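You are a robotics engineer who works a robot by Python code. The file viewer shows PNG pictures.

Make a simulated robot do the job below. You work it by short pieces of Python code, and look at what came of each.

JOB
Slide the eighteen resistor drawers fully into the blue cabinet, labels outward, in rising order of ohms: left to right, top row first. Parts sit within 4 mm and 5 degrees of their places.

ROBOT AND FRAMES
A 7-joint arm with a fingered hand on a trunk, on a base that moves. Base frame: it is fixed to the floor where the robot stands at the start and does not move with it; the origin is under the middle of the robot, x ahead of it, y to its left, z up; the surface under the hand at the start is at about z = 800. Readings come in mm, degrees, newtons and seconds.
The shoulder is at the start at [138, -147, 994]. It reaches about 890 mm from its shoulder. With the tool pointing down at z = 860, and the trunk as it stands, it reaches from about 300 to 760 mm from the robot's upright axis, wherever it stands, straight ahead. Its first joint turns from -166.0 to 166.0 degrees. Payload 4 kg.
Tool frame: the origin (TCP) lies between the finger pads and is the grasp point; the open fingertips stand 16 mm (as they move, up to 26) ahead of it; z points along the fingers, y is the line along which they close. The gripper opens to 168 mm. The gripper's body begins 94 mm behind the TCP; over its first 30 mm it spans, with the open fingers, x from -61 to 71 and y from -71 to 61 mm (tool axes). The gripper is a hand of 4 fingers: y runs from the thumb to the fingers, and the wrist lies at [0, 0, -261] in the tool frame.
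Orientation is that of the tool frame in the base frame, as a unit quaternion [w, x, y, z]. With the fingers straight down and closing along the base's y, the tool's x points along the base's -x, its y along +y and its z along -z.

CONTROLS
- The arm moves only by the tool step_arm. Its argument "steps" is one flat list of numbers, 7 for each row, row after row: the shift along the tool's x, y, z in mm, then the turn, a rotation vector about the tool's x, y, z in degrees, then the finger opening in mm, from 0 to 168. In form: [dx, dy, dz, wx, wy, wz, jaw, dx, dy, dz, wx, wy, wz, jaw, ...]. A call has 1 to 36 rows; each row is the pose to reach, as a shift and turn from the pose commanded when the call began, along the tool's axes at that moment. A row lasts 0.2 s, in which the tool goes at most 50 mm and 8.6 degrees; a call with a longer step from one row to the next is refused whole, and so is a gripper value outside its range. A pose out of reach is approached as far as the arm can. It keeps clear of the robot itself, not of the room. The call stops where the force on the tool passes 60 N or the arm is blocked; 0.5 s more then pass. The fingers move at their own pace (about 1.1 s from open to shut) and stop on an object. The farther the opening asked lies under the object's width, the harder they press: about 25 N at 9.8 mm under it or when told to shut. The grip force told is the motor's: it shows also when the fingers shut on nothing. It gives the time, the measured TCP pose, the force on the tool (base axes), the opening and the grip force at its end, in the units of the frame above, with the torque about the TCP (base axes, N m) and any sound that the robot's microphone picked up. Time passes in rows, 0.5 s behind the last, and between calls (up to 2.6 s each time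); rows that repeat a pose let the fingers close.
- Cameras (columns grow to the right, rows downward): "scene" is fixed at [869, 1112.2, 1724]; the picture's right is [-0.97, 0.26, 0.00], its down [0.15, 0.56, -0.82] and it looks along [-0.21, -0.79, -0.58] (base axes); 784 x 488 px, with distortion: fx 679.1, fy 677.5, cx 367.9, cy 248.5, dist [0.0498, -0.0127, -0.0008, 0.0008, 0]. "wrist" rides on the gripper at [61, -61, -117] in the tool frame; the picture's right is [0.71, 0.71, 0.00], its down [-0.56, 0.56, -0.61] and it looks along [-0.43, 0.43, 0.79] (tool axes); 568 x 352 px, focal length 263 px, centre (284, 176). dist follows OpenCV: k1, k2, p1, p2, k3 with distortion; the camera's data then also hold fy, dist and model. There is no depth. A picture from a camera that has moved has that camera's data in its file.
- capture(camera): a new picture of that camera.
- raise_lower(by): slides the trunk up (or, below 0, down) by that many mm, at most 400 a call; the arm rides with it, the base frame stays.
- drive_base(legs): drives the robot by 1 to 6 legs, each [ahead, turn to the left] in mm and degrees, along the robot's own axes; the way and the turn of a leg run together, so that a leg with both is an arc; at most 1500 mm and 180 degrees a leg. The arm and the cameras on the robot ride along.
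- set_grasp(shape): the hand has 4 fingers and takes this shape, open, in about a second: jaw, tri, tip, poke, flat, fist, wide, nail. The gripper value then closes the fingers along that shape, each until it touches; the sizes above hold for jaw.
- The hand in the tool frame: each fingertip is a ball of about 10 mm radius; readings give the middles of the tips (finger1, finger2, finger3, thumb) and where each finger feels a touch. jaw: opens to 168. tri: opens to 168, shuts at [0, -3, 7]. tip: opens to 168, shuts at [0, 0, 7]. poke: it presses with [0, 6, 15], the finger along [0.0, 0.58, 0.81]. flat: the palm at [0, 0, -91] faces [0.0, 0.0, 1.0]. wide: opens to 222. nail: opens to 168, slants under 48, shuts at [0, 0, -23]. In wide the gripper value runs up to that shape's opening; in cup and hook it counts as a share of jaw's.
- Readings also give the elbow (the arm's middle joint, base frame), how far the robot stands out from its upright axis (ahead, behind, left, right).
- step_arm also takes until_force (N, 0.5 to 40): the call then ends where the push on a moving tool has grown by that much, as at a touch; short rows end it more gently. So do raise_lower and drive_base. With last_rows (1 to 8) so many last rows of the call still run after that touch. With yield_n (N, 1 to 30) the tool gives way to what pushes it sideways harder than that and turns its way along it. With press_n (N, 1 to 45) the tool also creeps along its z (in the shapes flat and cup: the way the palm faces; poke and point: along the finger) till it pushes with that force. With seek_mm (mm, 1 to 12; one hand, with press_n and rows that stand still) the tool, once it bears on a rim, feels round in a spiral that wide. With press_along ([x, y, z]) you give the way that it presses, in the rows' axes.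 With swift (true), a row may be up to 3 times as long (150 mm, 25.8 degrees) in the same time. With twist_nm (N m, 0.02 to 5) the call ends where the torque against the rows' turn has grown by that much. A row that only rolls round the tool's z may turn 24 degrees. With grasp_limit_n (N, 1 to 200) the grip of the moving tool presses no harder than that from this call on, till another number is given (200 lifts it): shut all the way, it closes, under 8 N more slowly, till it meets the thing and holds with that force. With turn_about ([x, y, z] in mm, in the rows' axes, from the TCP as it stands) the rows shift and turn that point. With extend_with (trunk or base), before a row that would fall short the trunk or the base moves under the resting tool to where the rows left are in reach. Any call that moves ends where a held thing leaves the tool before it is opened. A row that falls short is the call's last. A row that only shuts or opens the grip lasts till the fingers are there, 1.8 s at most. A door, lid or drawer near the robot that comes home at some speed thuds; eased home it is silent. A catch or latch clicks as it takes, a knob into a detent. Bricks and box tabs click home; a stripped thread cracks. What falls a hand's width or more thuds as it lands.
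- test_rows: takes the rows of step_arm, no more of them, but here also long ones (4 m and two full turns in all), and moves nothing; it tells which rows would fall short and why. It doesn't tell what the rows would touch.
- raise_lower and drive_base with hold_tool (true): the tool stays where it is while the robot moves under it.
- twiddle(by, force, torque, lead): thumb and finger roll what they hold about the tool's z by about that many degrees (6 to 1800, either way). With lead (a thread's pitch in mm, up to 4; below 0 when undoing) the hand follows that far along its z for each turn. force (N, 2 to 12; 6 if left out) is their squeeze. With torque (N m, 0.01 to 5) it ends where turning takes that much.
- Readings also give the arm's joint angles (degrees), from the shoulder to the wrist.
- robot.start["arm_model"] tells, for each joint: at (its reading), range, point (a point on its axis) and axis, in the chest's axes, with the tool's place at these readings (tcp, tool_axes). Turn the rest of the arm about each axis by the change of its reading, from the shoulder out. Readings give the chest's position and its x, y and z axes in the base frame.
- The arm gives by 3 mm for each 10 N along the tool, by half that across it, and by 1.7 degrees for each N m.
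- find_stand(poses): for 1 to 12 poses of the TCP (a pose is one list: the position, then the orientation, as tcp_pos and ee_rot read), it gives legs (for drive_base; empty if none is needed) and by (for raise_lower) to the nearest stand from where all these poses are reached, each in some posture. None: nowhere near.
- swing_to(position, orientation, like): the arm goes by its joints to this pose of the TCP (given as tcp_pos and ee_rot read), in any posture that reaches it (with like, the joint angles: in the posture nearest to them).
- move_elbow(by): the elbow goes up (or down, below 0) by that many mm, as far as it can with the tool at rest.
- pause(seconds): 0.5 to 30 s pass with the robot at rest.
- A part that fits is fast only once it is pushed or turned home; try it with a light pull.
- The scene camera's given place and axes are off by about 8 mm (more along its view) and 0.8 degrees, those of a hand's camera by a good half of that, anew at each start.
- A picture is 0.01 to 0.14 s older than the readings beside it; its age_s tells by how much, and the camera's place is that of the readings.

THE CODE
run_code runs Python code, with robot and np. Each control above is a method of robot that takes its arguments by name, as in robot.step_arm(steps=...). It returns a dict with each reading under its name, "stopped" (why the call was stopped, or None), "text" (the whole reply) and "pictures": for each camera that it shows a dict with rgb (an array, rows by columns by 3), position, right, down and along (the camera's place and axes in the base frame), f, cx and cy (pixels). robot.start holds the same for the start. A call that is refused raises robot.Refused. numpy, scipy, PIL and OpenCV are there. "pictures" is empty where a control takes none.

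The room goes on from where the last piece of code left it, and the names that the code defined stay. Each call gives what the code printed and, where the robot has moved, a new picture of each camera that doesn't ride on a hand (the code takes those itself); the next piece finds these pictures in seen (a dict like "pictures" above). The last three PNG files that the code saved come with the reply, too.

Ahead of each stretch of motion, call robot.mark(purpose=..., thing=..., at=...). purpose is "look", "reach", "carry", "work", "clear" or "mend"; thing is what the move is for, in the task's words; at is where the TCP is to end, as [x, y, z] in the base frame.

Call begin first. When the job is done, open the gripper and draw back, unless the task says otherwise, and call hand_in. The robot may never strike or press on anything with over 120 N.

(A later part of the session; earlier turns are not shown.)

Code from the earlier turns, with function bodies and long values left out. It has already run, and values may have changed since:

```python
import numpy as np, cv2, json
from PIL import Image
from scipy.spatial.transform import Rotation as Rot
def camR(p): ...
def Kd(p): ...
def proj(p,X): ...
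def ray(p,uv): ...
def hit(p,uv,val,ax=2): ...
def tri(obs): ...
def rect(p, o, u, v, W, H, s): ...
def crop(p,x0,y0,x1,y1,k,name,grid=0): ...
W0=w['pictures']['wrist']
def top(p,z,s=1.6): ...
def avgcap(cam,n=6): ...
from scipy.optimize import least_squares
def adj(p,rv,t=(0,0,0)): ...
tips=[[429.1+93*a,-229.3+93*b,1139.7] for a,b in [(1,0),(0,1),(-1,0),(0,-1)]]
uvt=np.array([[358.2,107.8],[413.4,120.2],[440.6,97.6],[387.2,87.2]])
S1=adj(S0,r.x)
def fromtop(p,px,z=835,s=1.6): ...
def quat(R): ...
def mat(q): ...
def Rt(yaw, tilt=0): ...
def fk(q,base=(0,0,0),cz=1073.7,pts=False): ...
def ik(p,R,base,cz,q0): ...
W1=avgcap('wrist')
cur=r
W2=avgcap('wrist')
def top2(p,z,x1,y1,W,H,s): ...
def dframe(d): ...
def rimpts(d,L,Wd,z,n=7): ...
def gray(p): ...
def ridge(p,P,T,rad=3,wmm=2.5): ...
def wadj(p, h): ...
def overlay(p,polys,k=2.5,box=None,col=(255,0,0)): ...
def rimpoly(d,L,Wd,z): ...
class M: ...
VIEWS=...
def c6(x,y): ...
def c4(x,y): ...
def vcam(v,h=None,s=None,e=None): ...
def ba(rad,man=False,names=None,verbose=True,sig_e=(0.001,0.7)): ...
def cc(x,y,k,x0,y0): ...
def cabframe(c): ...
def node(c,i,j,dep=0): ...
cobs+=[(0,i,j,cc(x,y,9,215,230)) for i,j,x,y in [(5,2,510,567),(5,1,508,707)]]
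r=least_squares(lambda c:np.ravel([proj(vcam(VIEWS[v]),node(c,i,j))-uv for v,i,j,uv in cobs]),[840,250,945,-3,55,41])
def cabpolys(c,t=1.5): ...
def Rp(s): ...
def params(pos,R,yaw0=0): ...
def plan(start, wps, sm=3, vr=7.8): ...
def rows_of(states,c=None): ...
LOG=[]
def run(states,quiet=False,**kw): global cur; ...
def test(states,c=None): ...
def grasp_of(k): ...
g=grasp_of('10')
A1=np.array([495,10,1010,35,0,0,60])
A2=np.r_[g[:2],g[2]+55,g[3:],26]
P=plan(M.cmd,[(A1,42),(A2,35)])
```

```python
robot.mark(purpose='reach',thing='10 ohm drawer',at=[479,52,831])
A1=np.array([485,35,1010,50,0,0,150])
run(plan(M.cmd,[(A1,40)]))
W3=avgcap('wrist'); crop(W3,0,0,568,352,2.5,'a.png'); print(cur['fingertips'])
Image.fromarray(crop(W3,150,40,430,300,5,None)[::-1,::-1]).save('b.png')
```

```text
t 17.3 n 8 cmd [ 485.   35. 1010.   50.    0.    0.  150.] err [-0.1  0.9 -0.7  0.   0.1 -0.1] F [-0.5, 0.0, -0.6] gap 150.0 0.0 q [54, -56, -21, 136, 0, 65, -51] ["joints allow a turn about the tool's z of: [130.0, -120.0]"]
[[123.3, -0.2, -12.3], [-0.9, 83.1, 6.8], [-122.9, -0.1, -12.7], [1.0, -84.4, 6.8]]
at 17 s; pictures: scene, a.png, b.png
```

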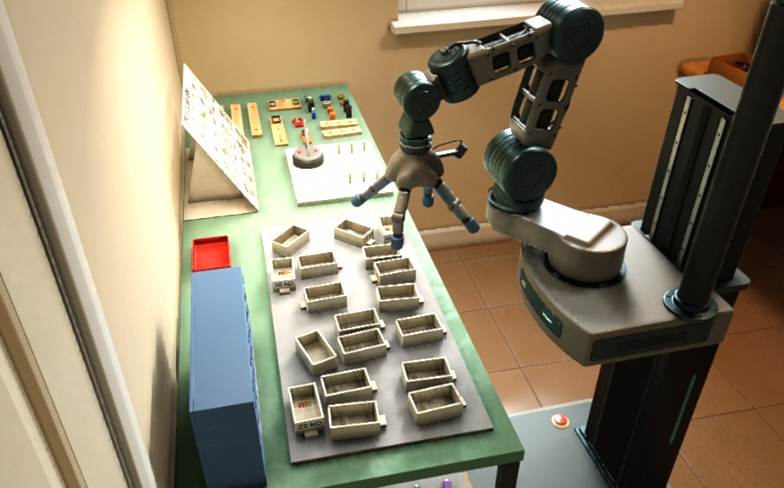

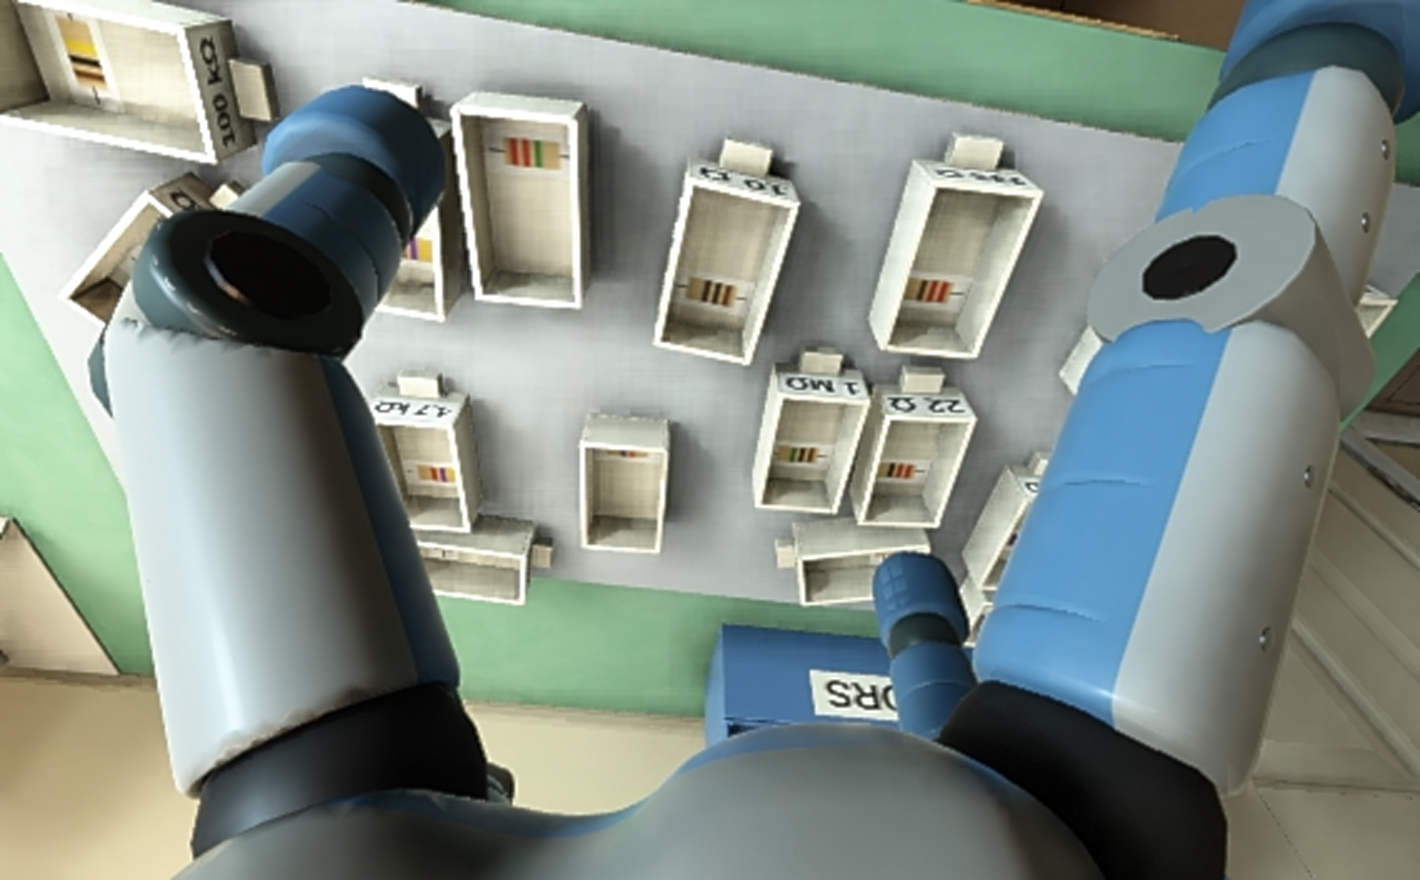

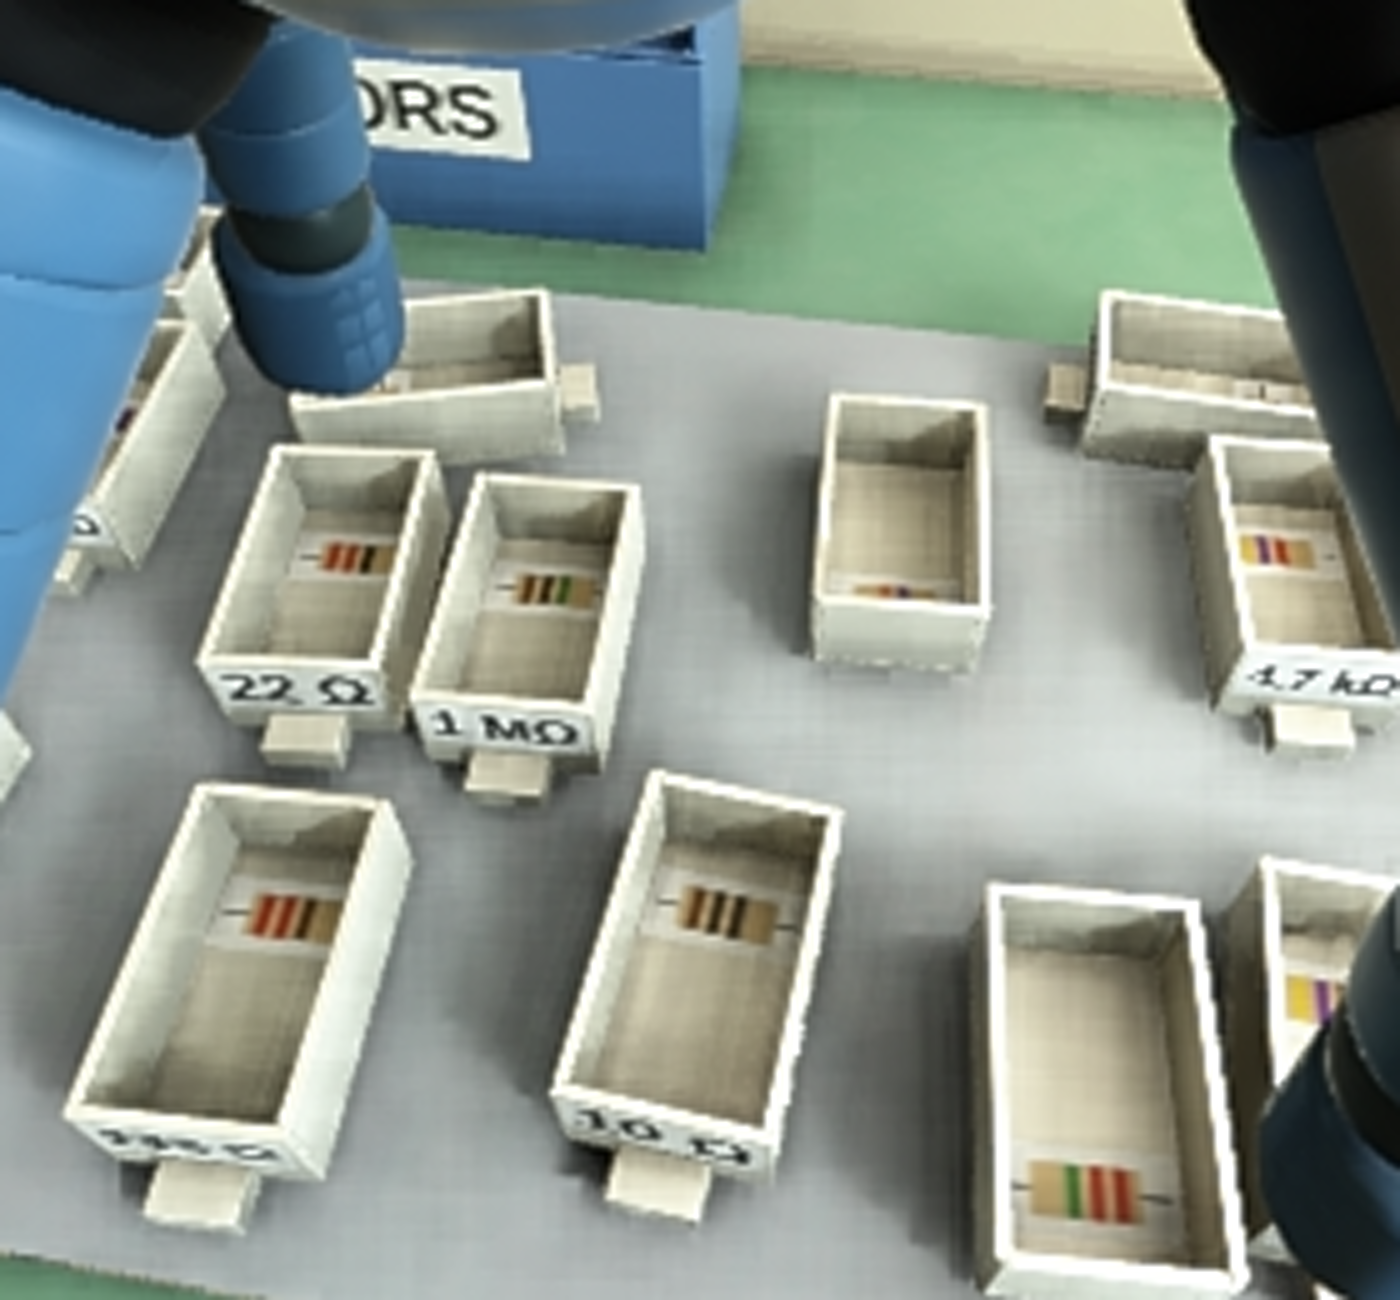

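```python
def addview(p,vis,k=1):
    VIEWS.append(dict(p=p,w=1,vis=vis,e=np.zeros(6),man=[],k=k))
addview(W3,['10','220','22','1M','47k','2M2','100k','4k7'])
ba(3,verbose=False);ba(1.5)
g=grasp_of('10');print(g.round(1))
A2=np.r_[g[:2],g[2]+42,g[3:],24]
run(plan(M.cmd,[(A2,32,6)]))
W4=avgcap('wrist'); print(cur['fingertips'])
addview(W4,['10'])
Image.fromarray(overlay(vcam(VIEWS[-1]),[rimpoly(d,*M.dim) for d in M.D.values()],2.5)).save('a.png')
S4=avgcap('scene'); crop(S4,330,160,470,320,8,'b.png',10);
```

```text
h [-0.28 -0.16 -0.25] [-0.1 -7.1 -3.3] sd [1.1 2.4 3. ] s [ 0.54  0.43 -0.41] [ 8.9 -8.2 -4.1] dim [ 81.8  47.1 832.7] [0.2 0.1 3.8] [(368, 0.09), (371, 0.09), (78, 0.09), (383, 0.1), (165, 0.16)]
[478.6  51.  832.7  -8.1   0.    0. ]
t 19.8 n 10 cmd [478.6  51.  874.7  -8.1   0.    0.   24. ] err [ 1.  -0.2  0.   0.2 -0.1  0.2] F [-0.5, -0.2, 0.2] gap 29.5 0.0 q [71, -81, 8, 140, 0, 32, 15] ["joints allow a turn about the tool's z of: [150.0, -180.0]"]
[[121.7, -0.7, -12.7], [-0.5, 16.0, 2.7], [-122.4, -0.1, -11.5], [-0.3, -17.4, 3.8]]
at 20 s; pictures: scene, a.png, b.png
```

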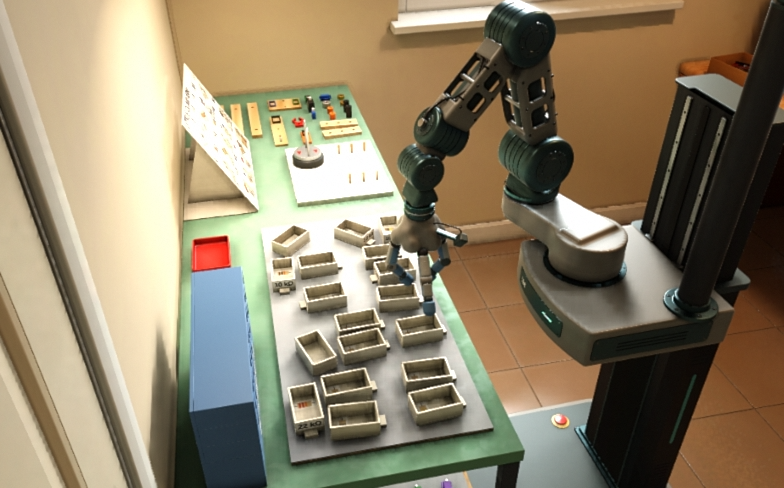

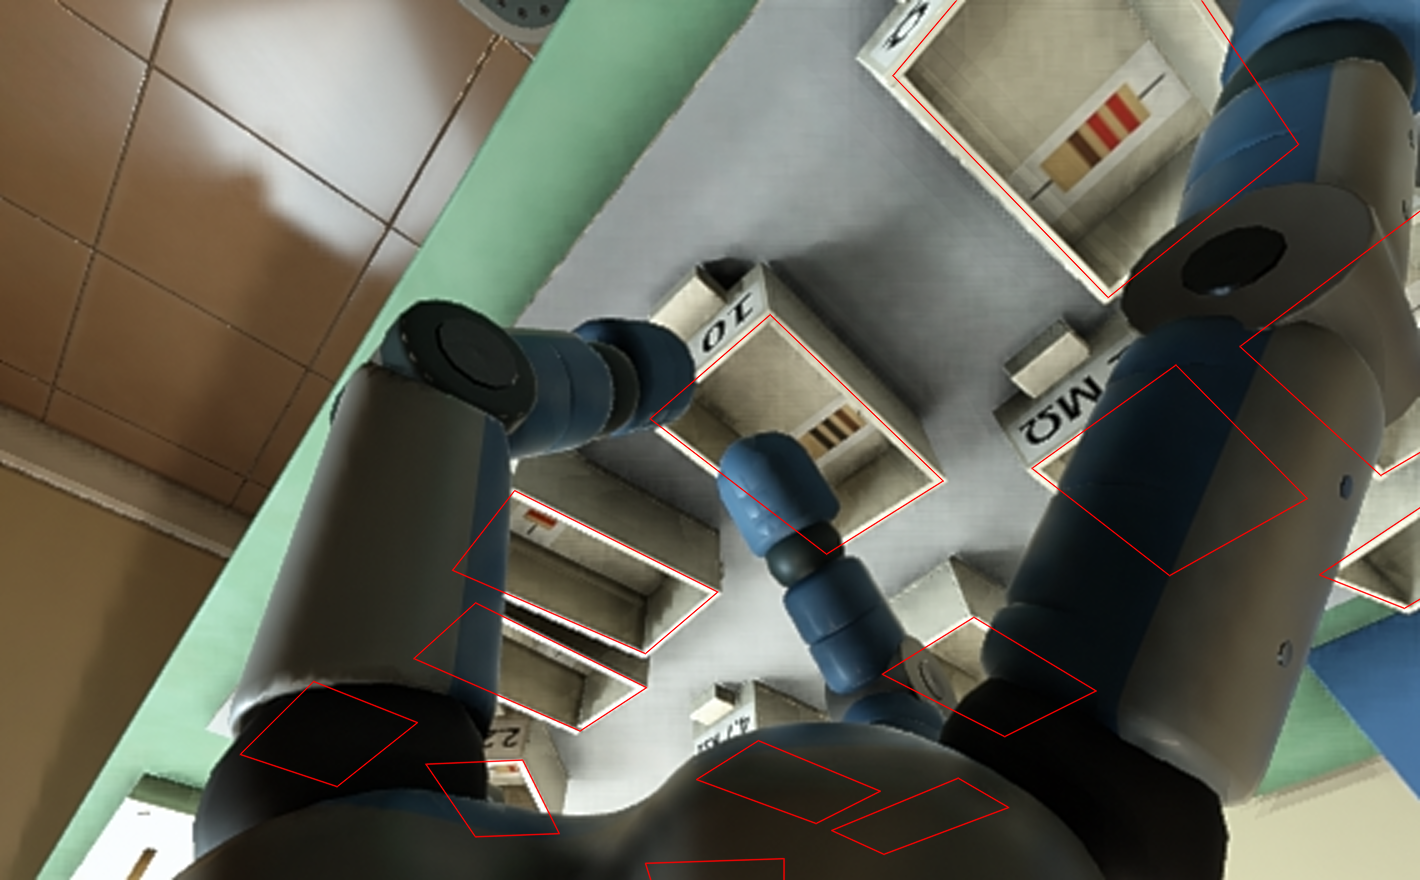

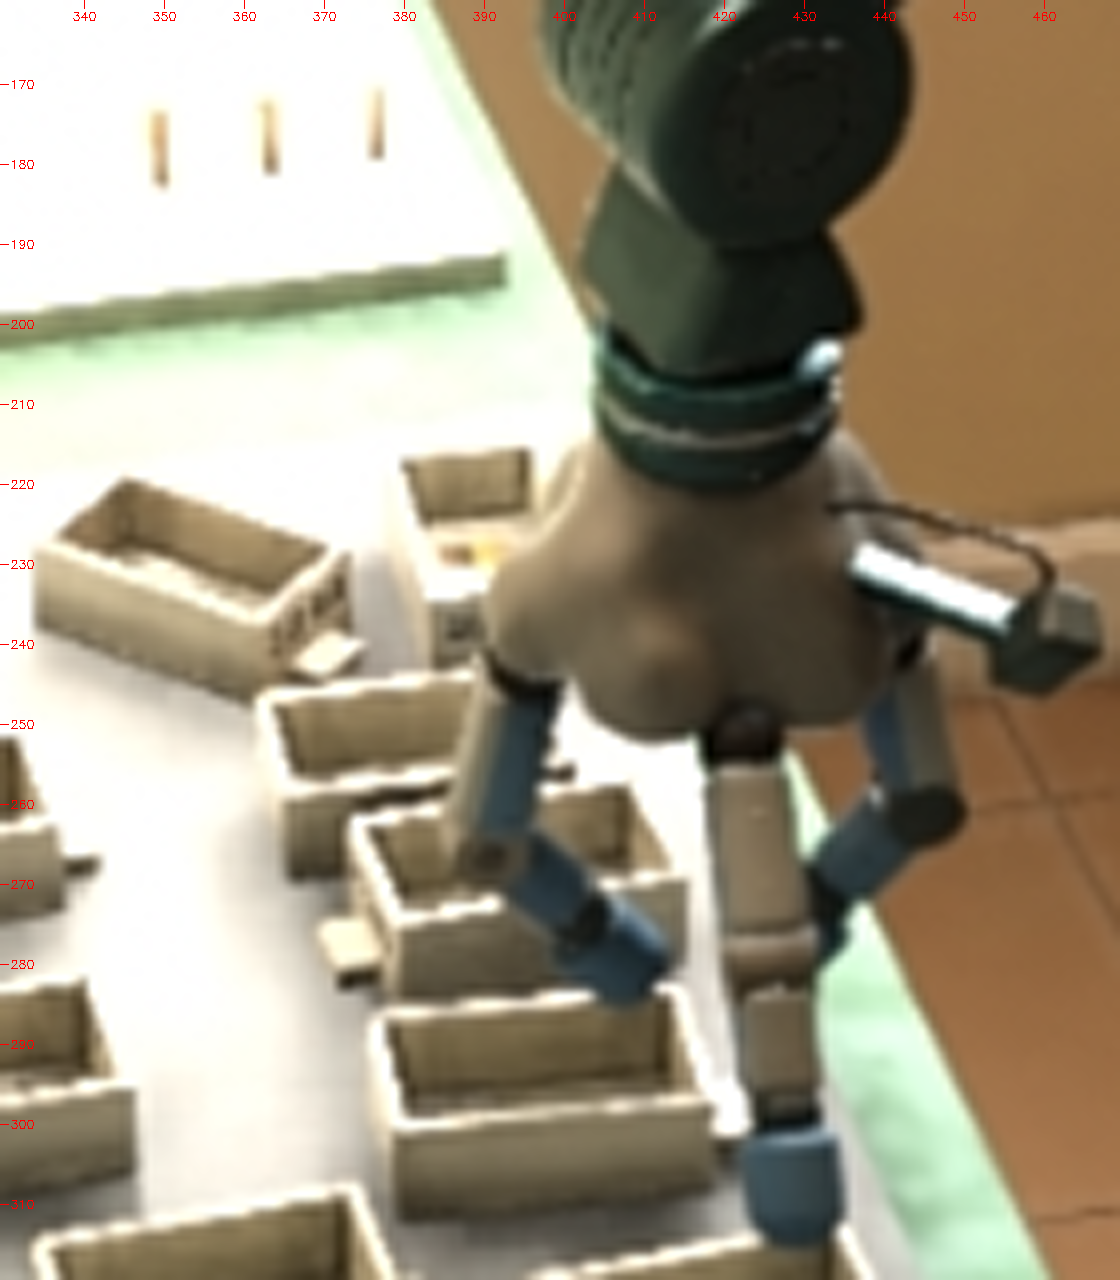

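```python
VIEWS[-1]['vis']=['10','220','2M2','470']
ba(3,verbose=False);ba(1.5)
for v in VIEWS: print(np.degrees(v['e'][:3]).round(2),v['e'][3:].round(1))
def scam(p): return wadj(dict(S1,rgb=p['rgb']),M.s)
def T(s,X): return np.asarray(X,float)@Rp(s).T+s[:3]
def Ti(s,X): return (np.asarray(X,float)-s[:3])@Rp(s)
q=scam(S4)
im=rect(q,T(M.cmd,[0,100,-160]),Rp(M.cmd)@[0,-1,0],Rp(M.cmd)@[0,0,1],200,220,5)
for a in range(-100,101,20):
    cv2.line(im,((100-a)*5,0),((100-a)*5,1100),(255,0,0),1);cv2.putText(im,str(a),((100-a)*5+2,14),0,.5,(255,0,0),1)
for b in range(-160,61,20):
    cv2.line(im,(0,(b+160)*5),(1000,(b+160)*5),(255,0,0),1);cv2.putText(im,str(b),(2,(b+160)*5-2),0,.5,(255,0,0),1)
Image.fromarray(im).save('a.png')
qw=vcam(VIEWS[-1]);c=crop(W4,200,90,400,290,6,None)
for t in cur['fingertips']:
    X=T(M.cmd,t);uv=proj(qw,X);rr=262.6*10/np.linalg.norm(X-qw['position'])
    cv2.circle(c,tuple(((uv-[200,90]+.5)*6).astype(int).tolist()),int(rr*6),(255,0,0),1)
Image.fromarray(c).save('b.png')
print(Ti(M.cmd,qw['position']))
```

```text
h [-0.28 -0.19 -0.26] [ 0.1 -7.1 -3.4] sd [0.8 2.3 2.9] s [ 0.53  0.42 -0.42] [ 9.4 -8.3 -2.7] dim [ 81.7  47.  833.4] [0.2 0.1 3.8] [(368, 0.1), (371, 0.1), (78, 0.09), (385, 0.1), (164, 0.12), (62, 0.1)]
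[-0.02 -0.02  0.  ] [0.2 0.2 0.6]
[ 0.03 -0.02  0.  ] [ 0.   0.2 -0.6]
[-0.01  0.02 -0.01] [-0.2  0.1 -0.5]
[ 0. -0. -0.] [ 0. -0.  0.]
[-0.01  0.03 -0.  ] [-0.1 -0.5  0.1]
[-0.   -0.02  0.  ] [ 0.1 -0.2  0.3]
[  67.56796041  -66.67188979 -114.4234707 ]
at 20 s; pictures: a.png, b.png
```

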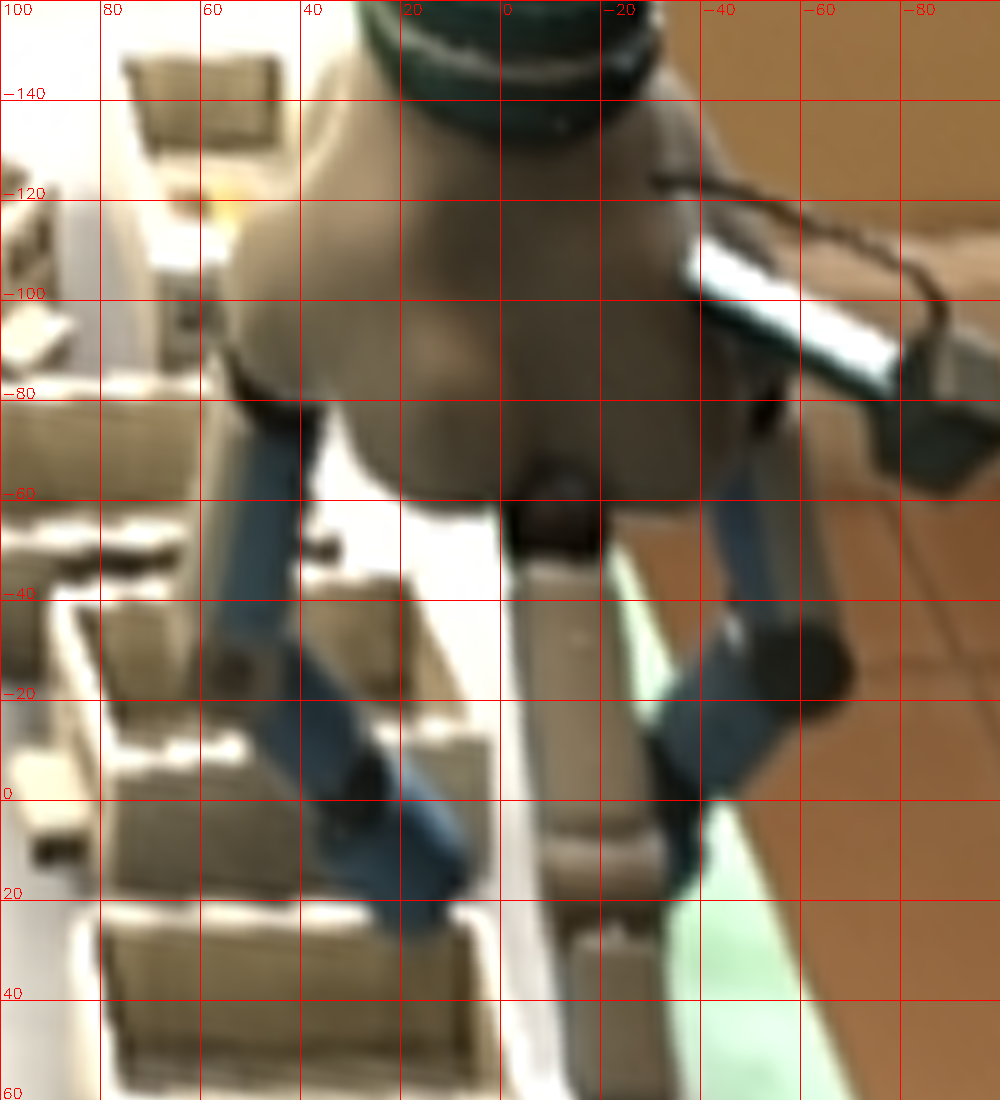

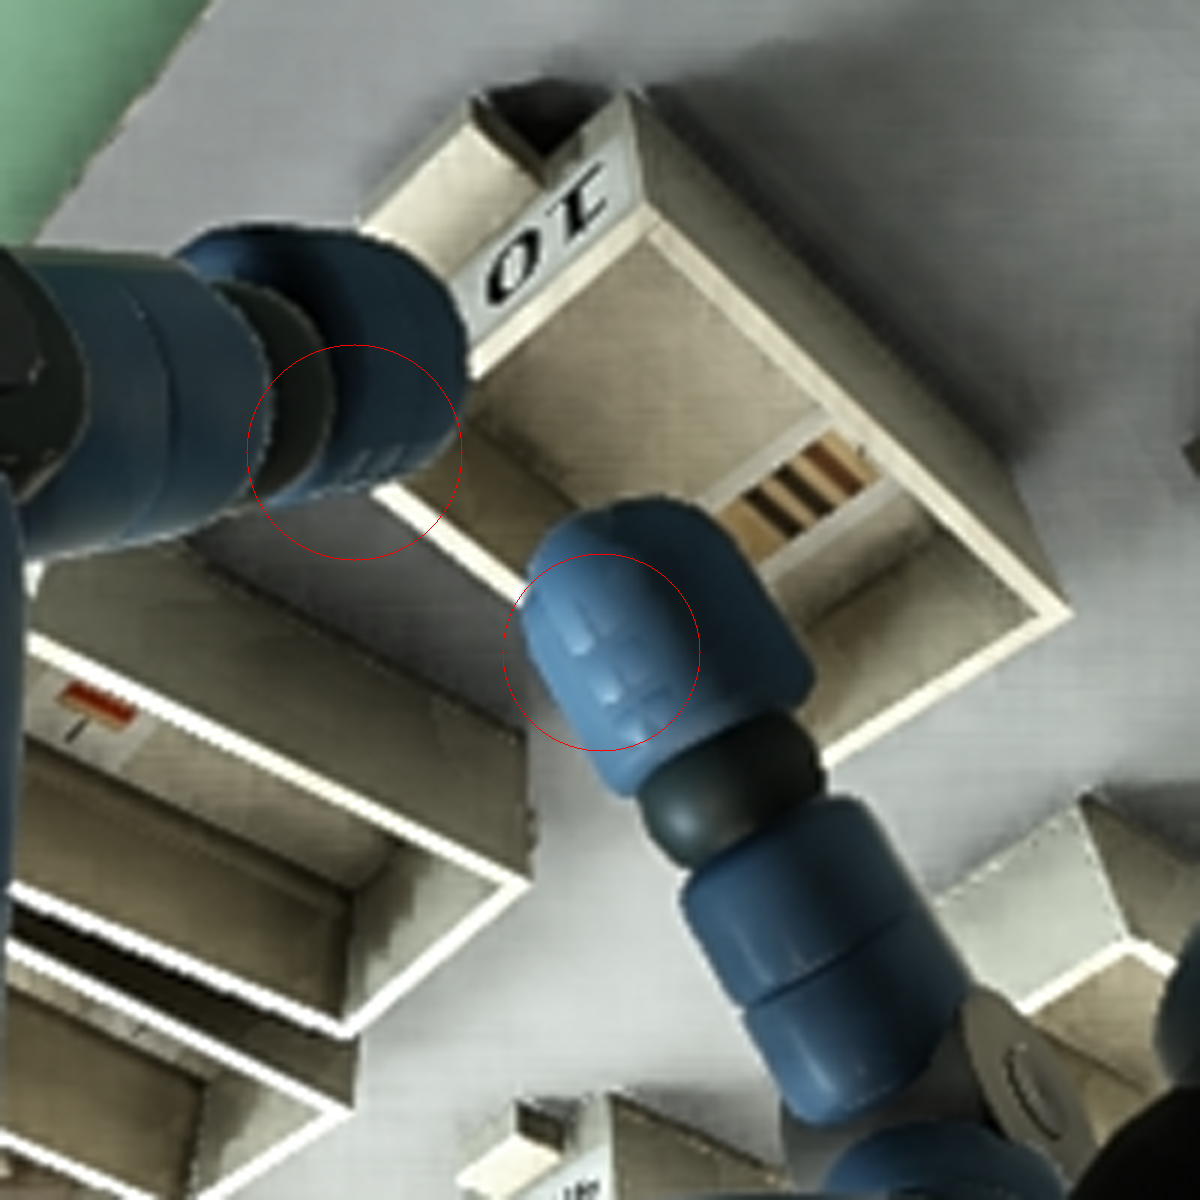

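```python
def D2W(d,X,z=None):
    u,v=dframe(d);X=np.asarray(X,float)
    # drawer frame: x from outer front face to rear, y left, z up from rim
    o=np.array([d[0],d[1],M.dim[2] if z is None else z])-u*(M.dim[0]/2+1.5)
    return o+X[...,:1]*u+X[...,1:2]*v+X[...,2:3]*np.array([0,0,1.])
def W2D(d,X):
    u,v=dframe(d);o=D2W(d,[0,0,0]);X=np.asarray(X)-o;return np.stack([X@u,X@v,X[...,2]],-1)
def hitD(q,d,uv,val,ax):
    r=ray(q,[uv])[0];a=W2D(d,q['position']);b=W2D(d,q['position']+r)-a;return a+b*(val-a[ax])/b[ax]
q4=vcam(VIEWS[5]);q3=vcam(VIEWS[4]);d=M.D['10']
for nm,xy in [('rim outer FL',(652,205)),('rim inner FL',(652,232)),('rim outer RL',(1073,612)),('rim inner RL',(1043,612))]: print(nm,hitD(q4,d,cc(*xy,6,200,90),0,2).round(1))
print('bottom FL',hitD(q4,d,cc(628,88,6,200,90),25,1).round(1),hitD(q4,d,cc(628,88,6,200,90),0,0).round(1))
print('bottom RL',hitD(q4,d,cc(1017,458,6,200,90),25,1).round(1))
print('tab root L',hitD(q4,d,cc(543,187,6,200,90),0,0).round(1))
crop(W4,250,95,320,150,16,'a.png',5)
crop(W3,260,45,330,100,16,'b.png',5)
crop(W4,390,115,460,190,14,'c.png',5);
```

```text
rim outer FL [ 1.3 25.   0. ]
rim inner FL [ 3.7 22.9  0. ]
rim outer RL [83.8 25.3  0. ]
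rim inner RL [81.  22.5  0. ]
bottom FL [  0.6  25.  -31.3] [  0.   25.4 -29.6]
bottom RL [ 91.1  25.  -42.4]
tab root L [  0.   10.7 -23.8]
at 20 s; pictures: a.png, b.png, c.png
```

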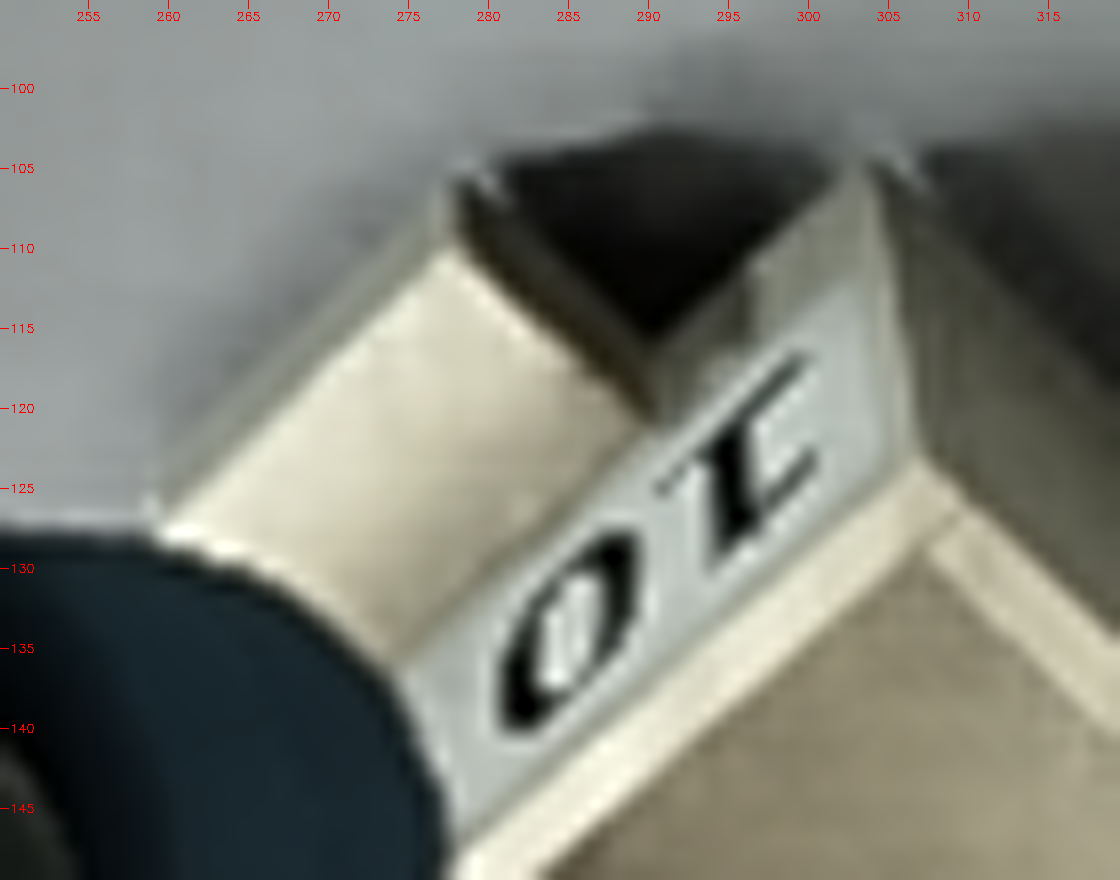

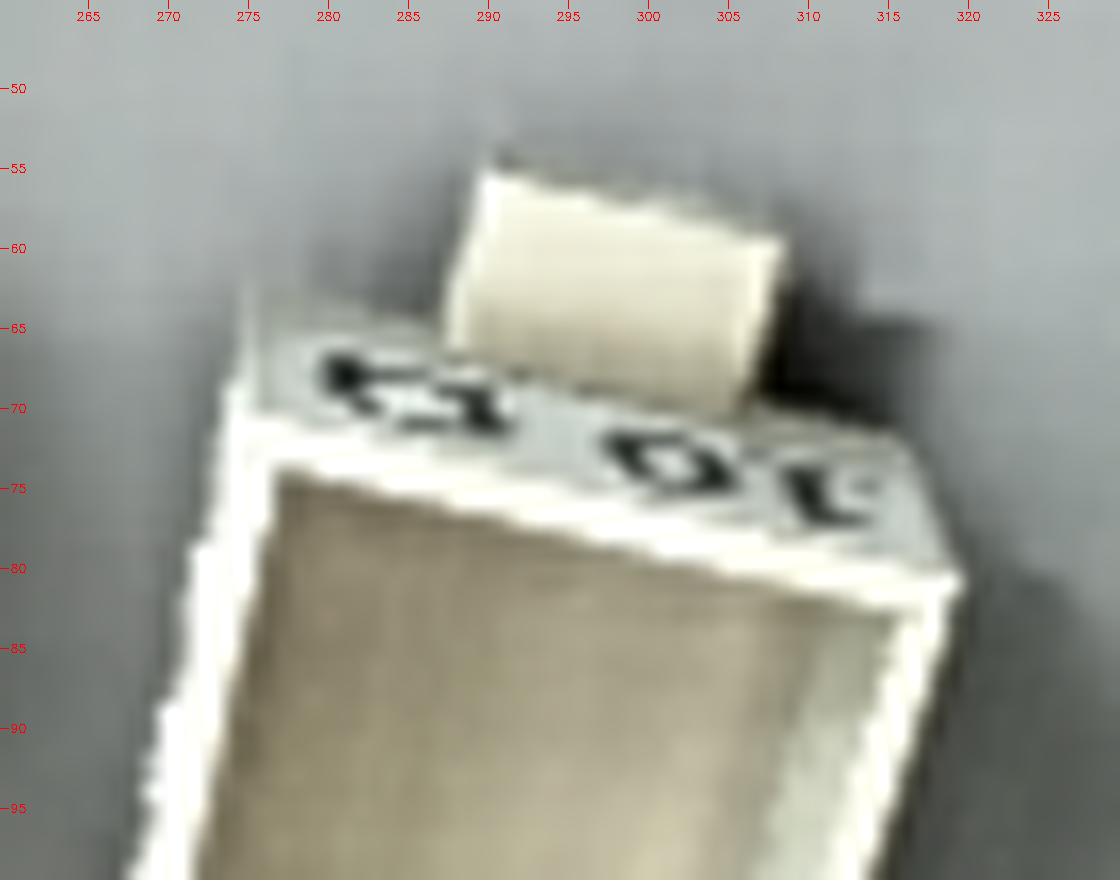

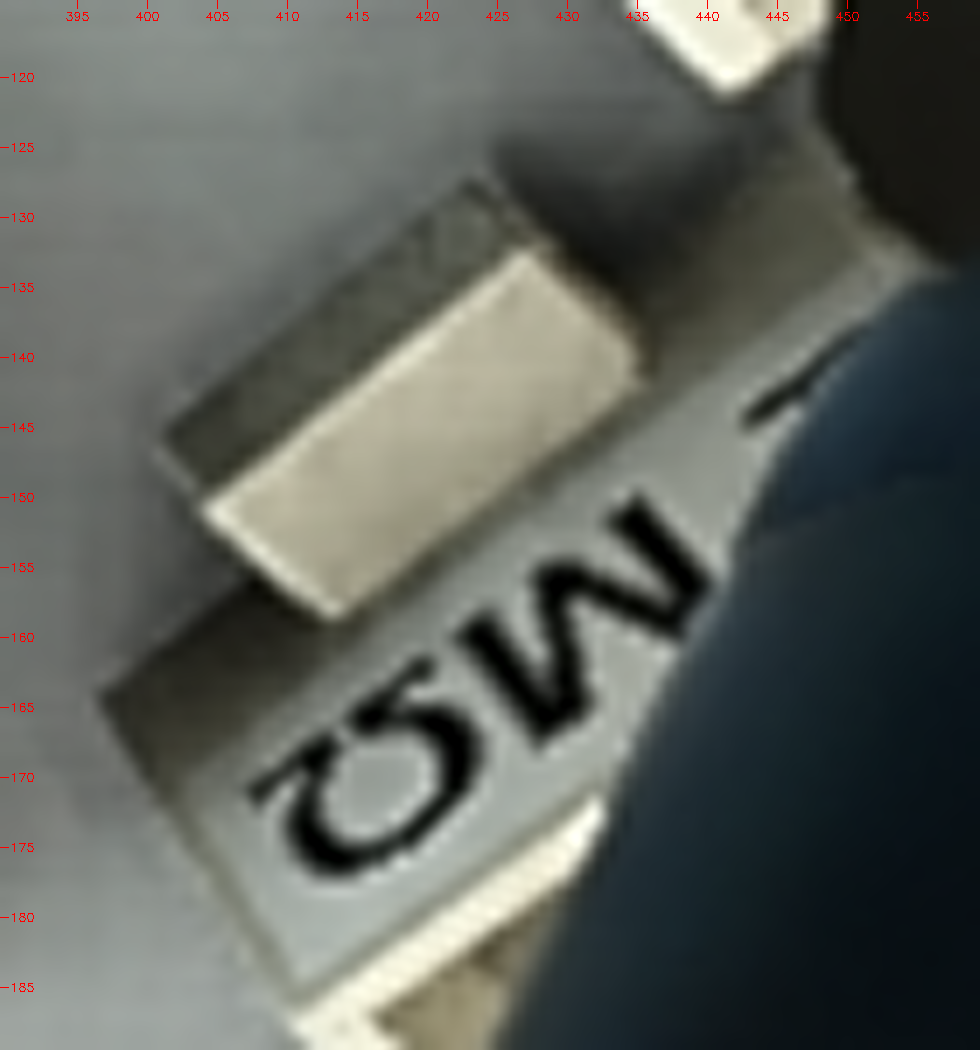

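```python
d=M.D['1M']
for nm,xy in [('rim R',(297,1012)),('bot R',(97,697)),('tab root R',(333,622)),('tab root L',(645,378))]: print(nm,hitD(q4,d,cc(*xy,14,390,115),0.2,0).round(1))
for nm,xy in [('tab top R',(203,513)),('tab top L',(527,247)),('tab bot R',(158,440)),('tab bot L',(478,172))]: print(nm,[hitD(q4,d,cc(*xy,14,390,115),x,0).round(1) for x in(-12,-14)])
d=M.D['10']
X,e=tri([(q4,cc(445,247,16,250,95)),(q3,cc(785,238,16,260,45))]);print(W2D(d,X).round(1),e)
X,e=tri([(q4,cc(655,427,16,250,95)),(q3,cc(742,412,16,260,45))]);print(W2D(d,X).round(1),e)
X,e=tri([(q4,cc(868,158,16,250,95)),(q3,cc(903,437,16,260,45))]);print(W2D(d,X).round(1),e)
X,e=tri([(q4,cc(915,458,16,250,95)),(q3,cc(965,577,16,260,45))]);print(W2D(d,X).round(1),e)
def tipcirc(p,q,s,tips,box,k,dz=0):
    c=crop(p,*box,k,None)
    th=np.linspace(0,2*np.pi,60)
    for t in tips:
        X=T(s,t)-[0,0,dz];w=X-q['position'];dd=np.linalg.norm(w);w/=dd;a=np.cross(w,[0,1,0.1]);a/=np.linalg.norm(a);b=np.cross(w,a)
        uv=proj(q,X+10*(np.outer(np.cos(th),a)+np.outer(np.sin(th),b)))
        if np.abs(uv).max()<3000: cv2.polylines(c,[((uv-box[:2]+.5)*k).astype(np.int32)],True,(255,0,0),1)
    return c
s0=np.array([429.1,-229.3,1146.7,90,0,0,168])
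tips0=robot.start['fingertips']
Image.fromarray(np.vstack([tipcirc(W0,vcam(VIEWS[0]),s0,tips0,(60,0,510,300),2.8,dz) for dz in (0,9)])).save('a.png')
Image.fromarray(np.hstack([tipcirc(W4,q4,M.cmd,cur['fingertips'],(220,110,350,240),5,dz) for dz in (7,11)])).save('b.png')
```

```text
rim R [  0.2 -23.6   0.4]
bot R [  0.2 -24.1 -30.4]
tab root R [  0.2 -10.5 -22.7]
tab root L [  0.2  10.1 -22.8]
tab top R [array([-12. , -10.5, -22.8]), array([-14. , -10.2, -20.4])]
tab top L [array([-12. ,  10.8, -23.1]), array([-14. ,  10.9, -20.6])]
tab bot R [array([-12. , -10.3, -30.6]), array([-14. ,  -9.9, -28. ])]
tab bot L [array([-12. ,  11.5, -30.8]), array([-14. ,  11.6, -28.2])]
[-13.2  10.4 -22.5] [array([-0.3, -0.2]), array([-0. ,  0.2])]
[ -0.7  10.9 -22.6] [array([-0.8, -0.5]), array([-0. ,  0.6])]
[  0.4  24.4 -32.2] [array([-0.4, -0.3]), array([-0. ,  0.3])]
[-0.5 25.   1.4] [array([-0.1, -0.1]), array([-0. ,  0.1])]
at 20 s; pictures: a.png, b.png
```

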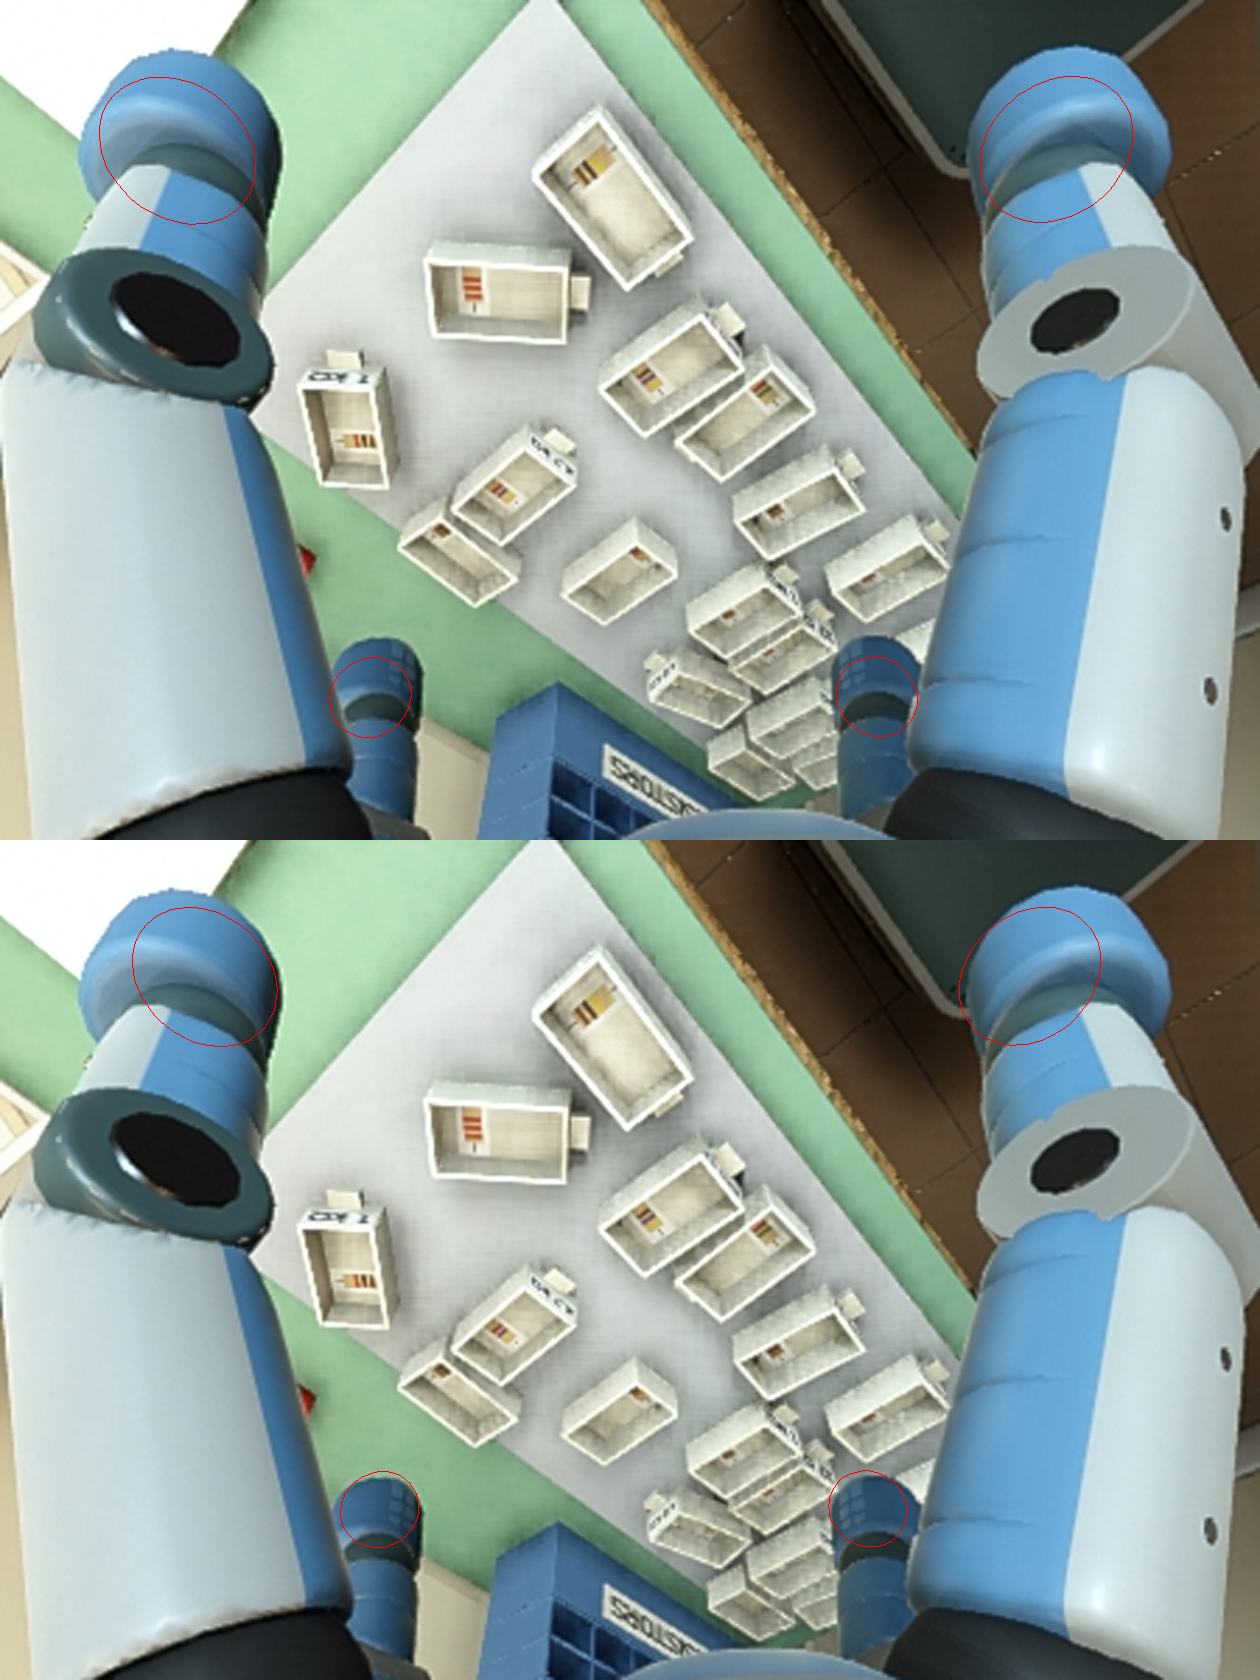

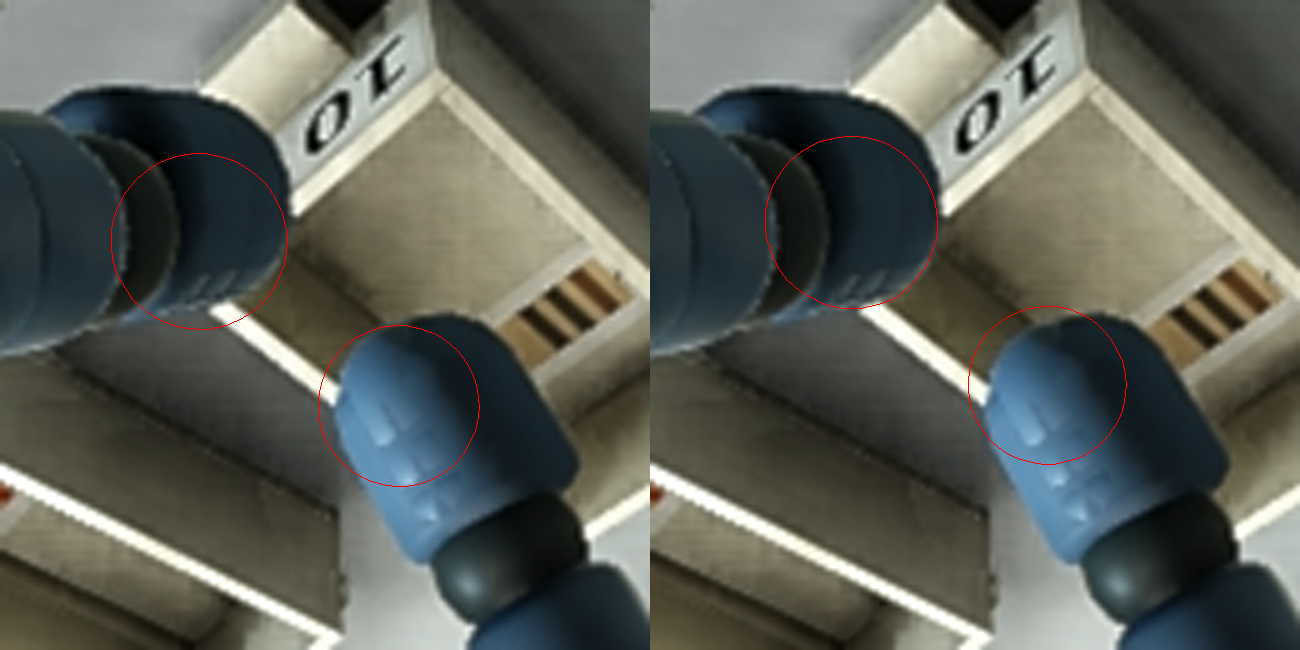

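```python
tp=[(0,s0,tips0[3],cc(190,125,2.8,60,0)),(0,s0,tips0[0],cc(1060,123,2.8,60,0)),(0,s0,tips0[2],cc(378,681,2.8,60,0)),(0,s0,tips0[1],cc(873,680,2.8,60,0))]
m4=np.r_[LOG[-1][1],24]
tp+=[(5,m4,cur['fingertips'][3],cc(200,205,5,220,110)),(5,m4,cur['fingertips'][1],cc(425,400,5,220,110))]
def f(t):
    out=[]
    for vi,s,X,uv in tp:
        q=vcam(VIEWS[vi]);q['position']=q['position']+Rp(s)@t
        out.append(proj(q,T(s,X))-uv)
    return np.ravel(out)
r=least_squares(f,np.zeros(3));print(r.x.round(1),r.fun.round(1))
r=least_squares(lambda z:f(np.r_[0,0,z]),[0]);print(r.x.round(1),r.fun.round(1))
# scene camera: tips in the start picture
qs=vcam(VIEWS[3])
for X,uv in zip(tips,uvt): print(hit(qs,[uv],X[1],1).round(1)-X)
```

```text
[-3.4  1.8 -3.8] [ 0.3 -1.6 -1.3 -1.2 -0.7 -2.   2.1 -1.9  2.2  6.1 -2.   0.7]
[-6.6] [ 3.8  6.3 -9.5  6.6 -0.2 -1.8 -1.4 -1.7  0.9  8.8 -4.3  2.3]
[[ 0.8  0.  -5.8]]
[[-1.   0.  -7.7]]
[[-2.6  0.  -7. ]]
[[ 0.4  0.  -6.1]]
at 20 s; pictures: none, as the robot has not moved
```

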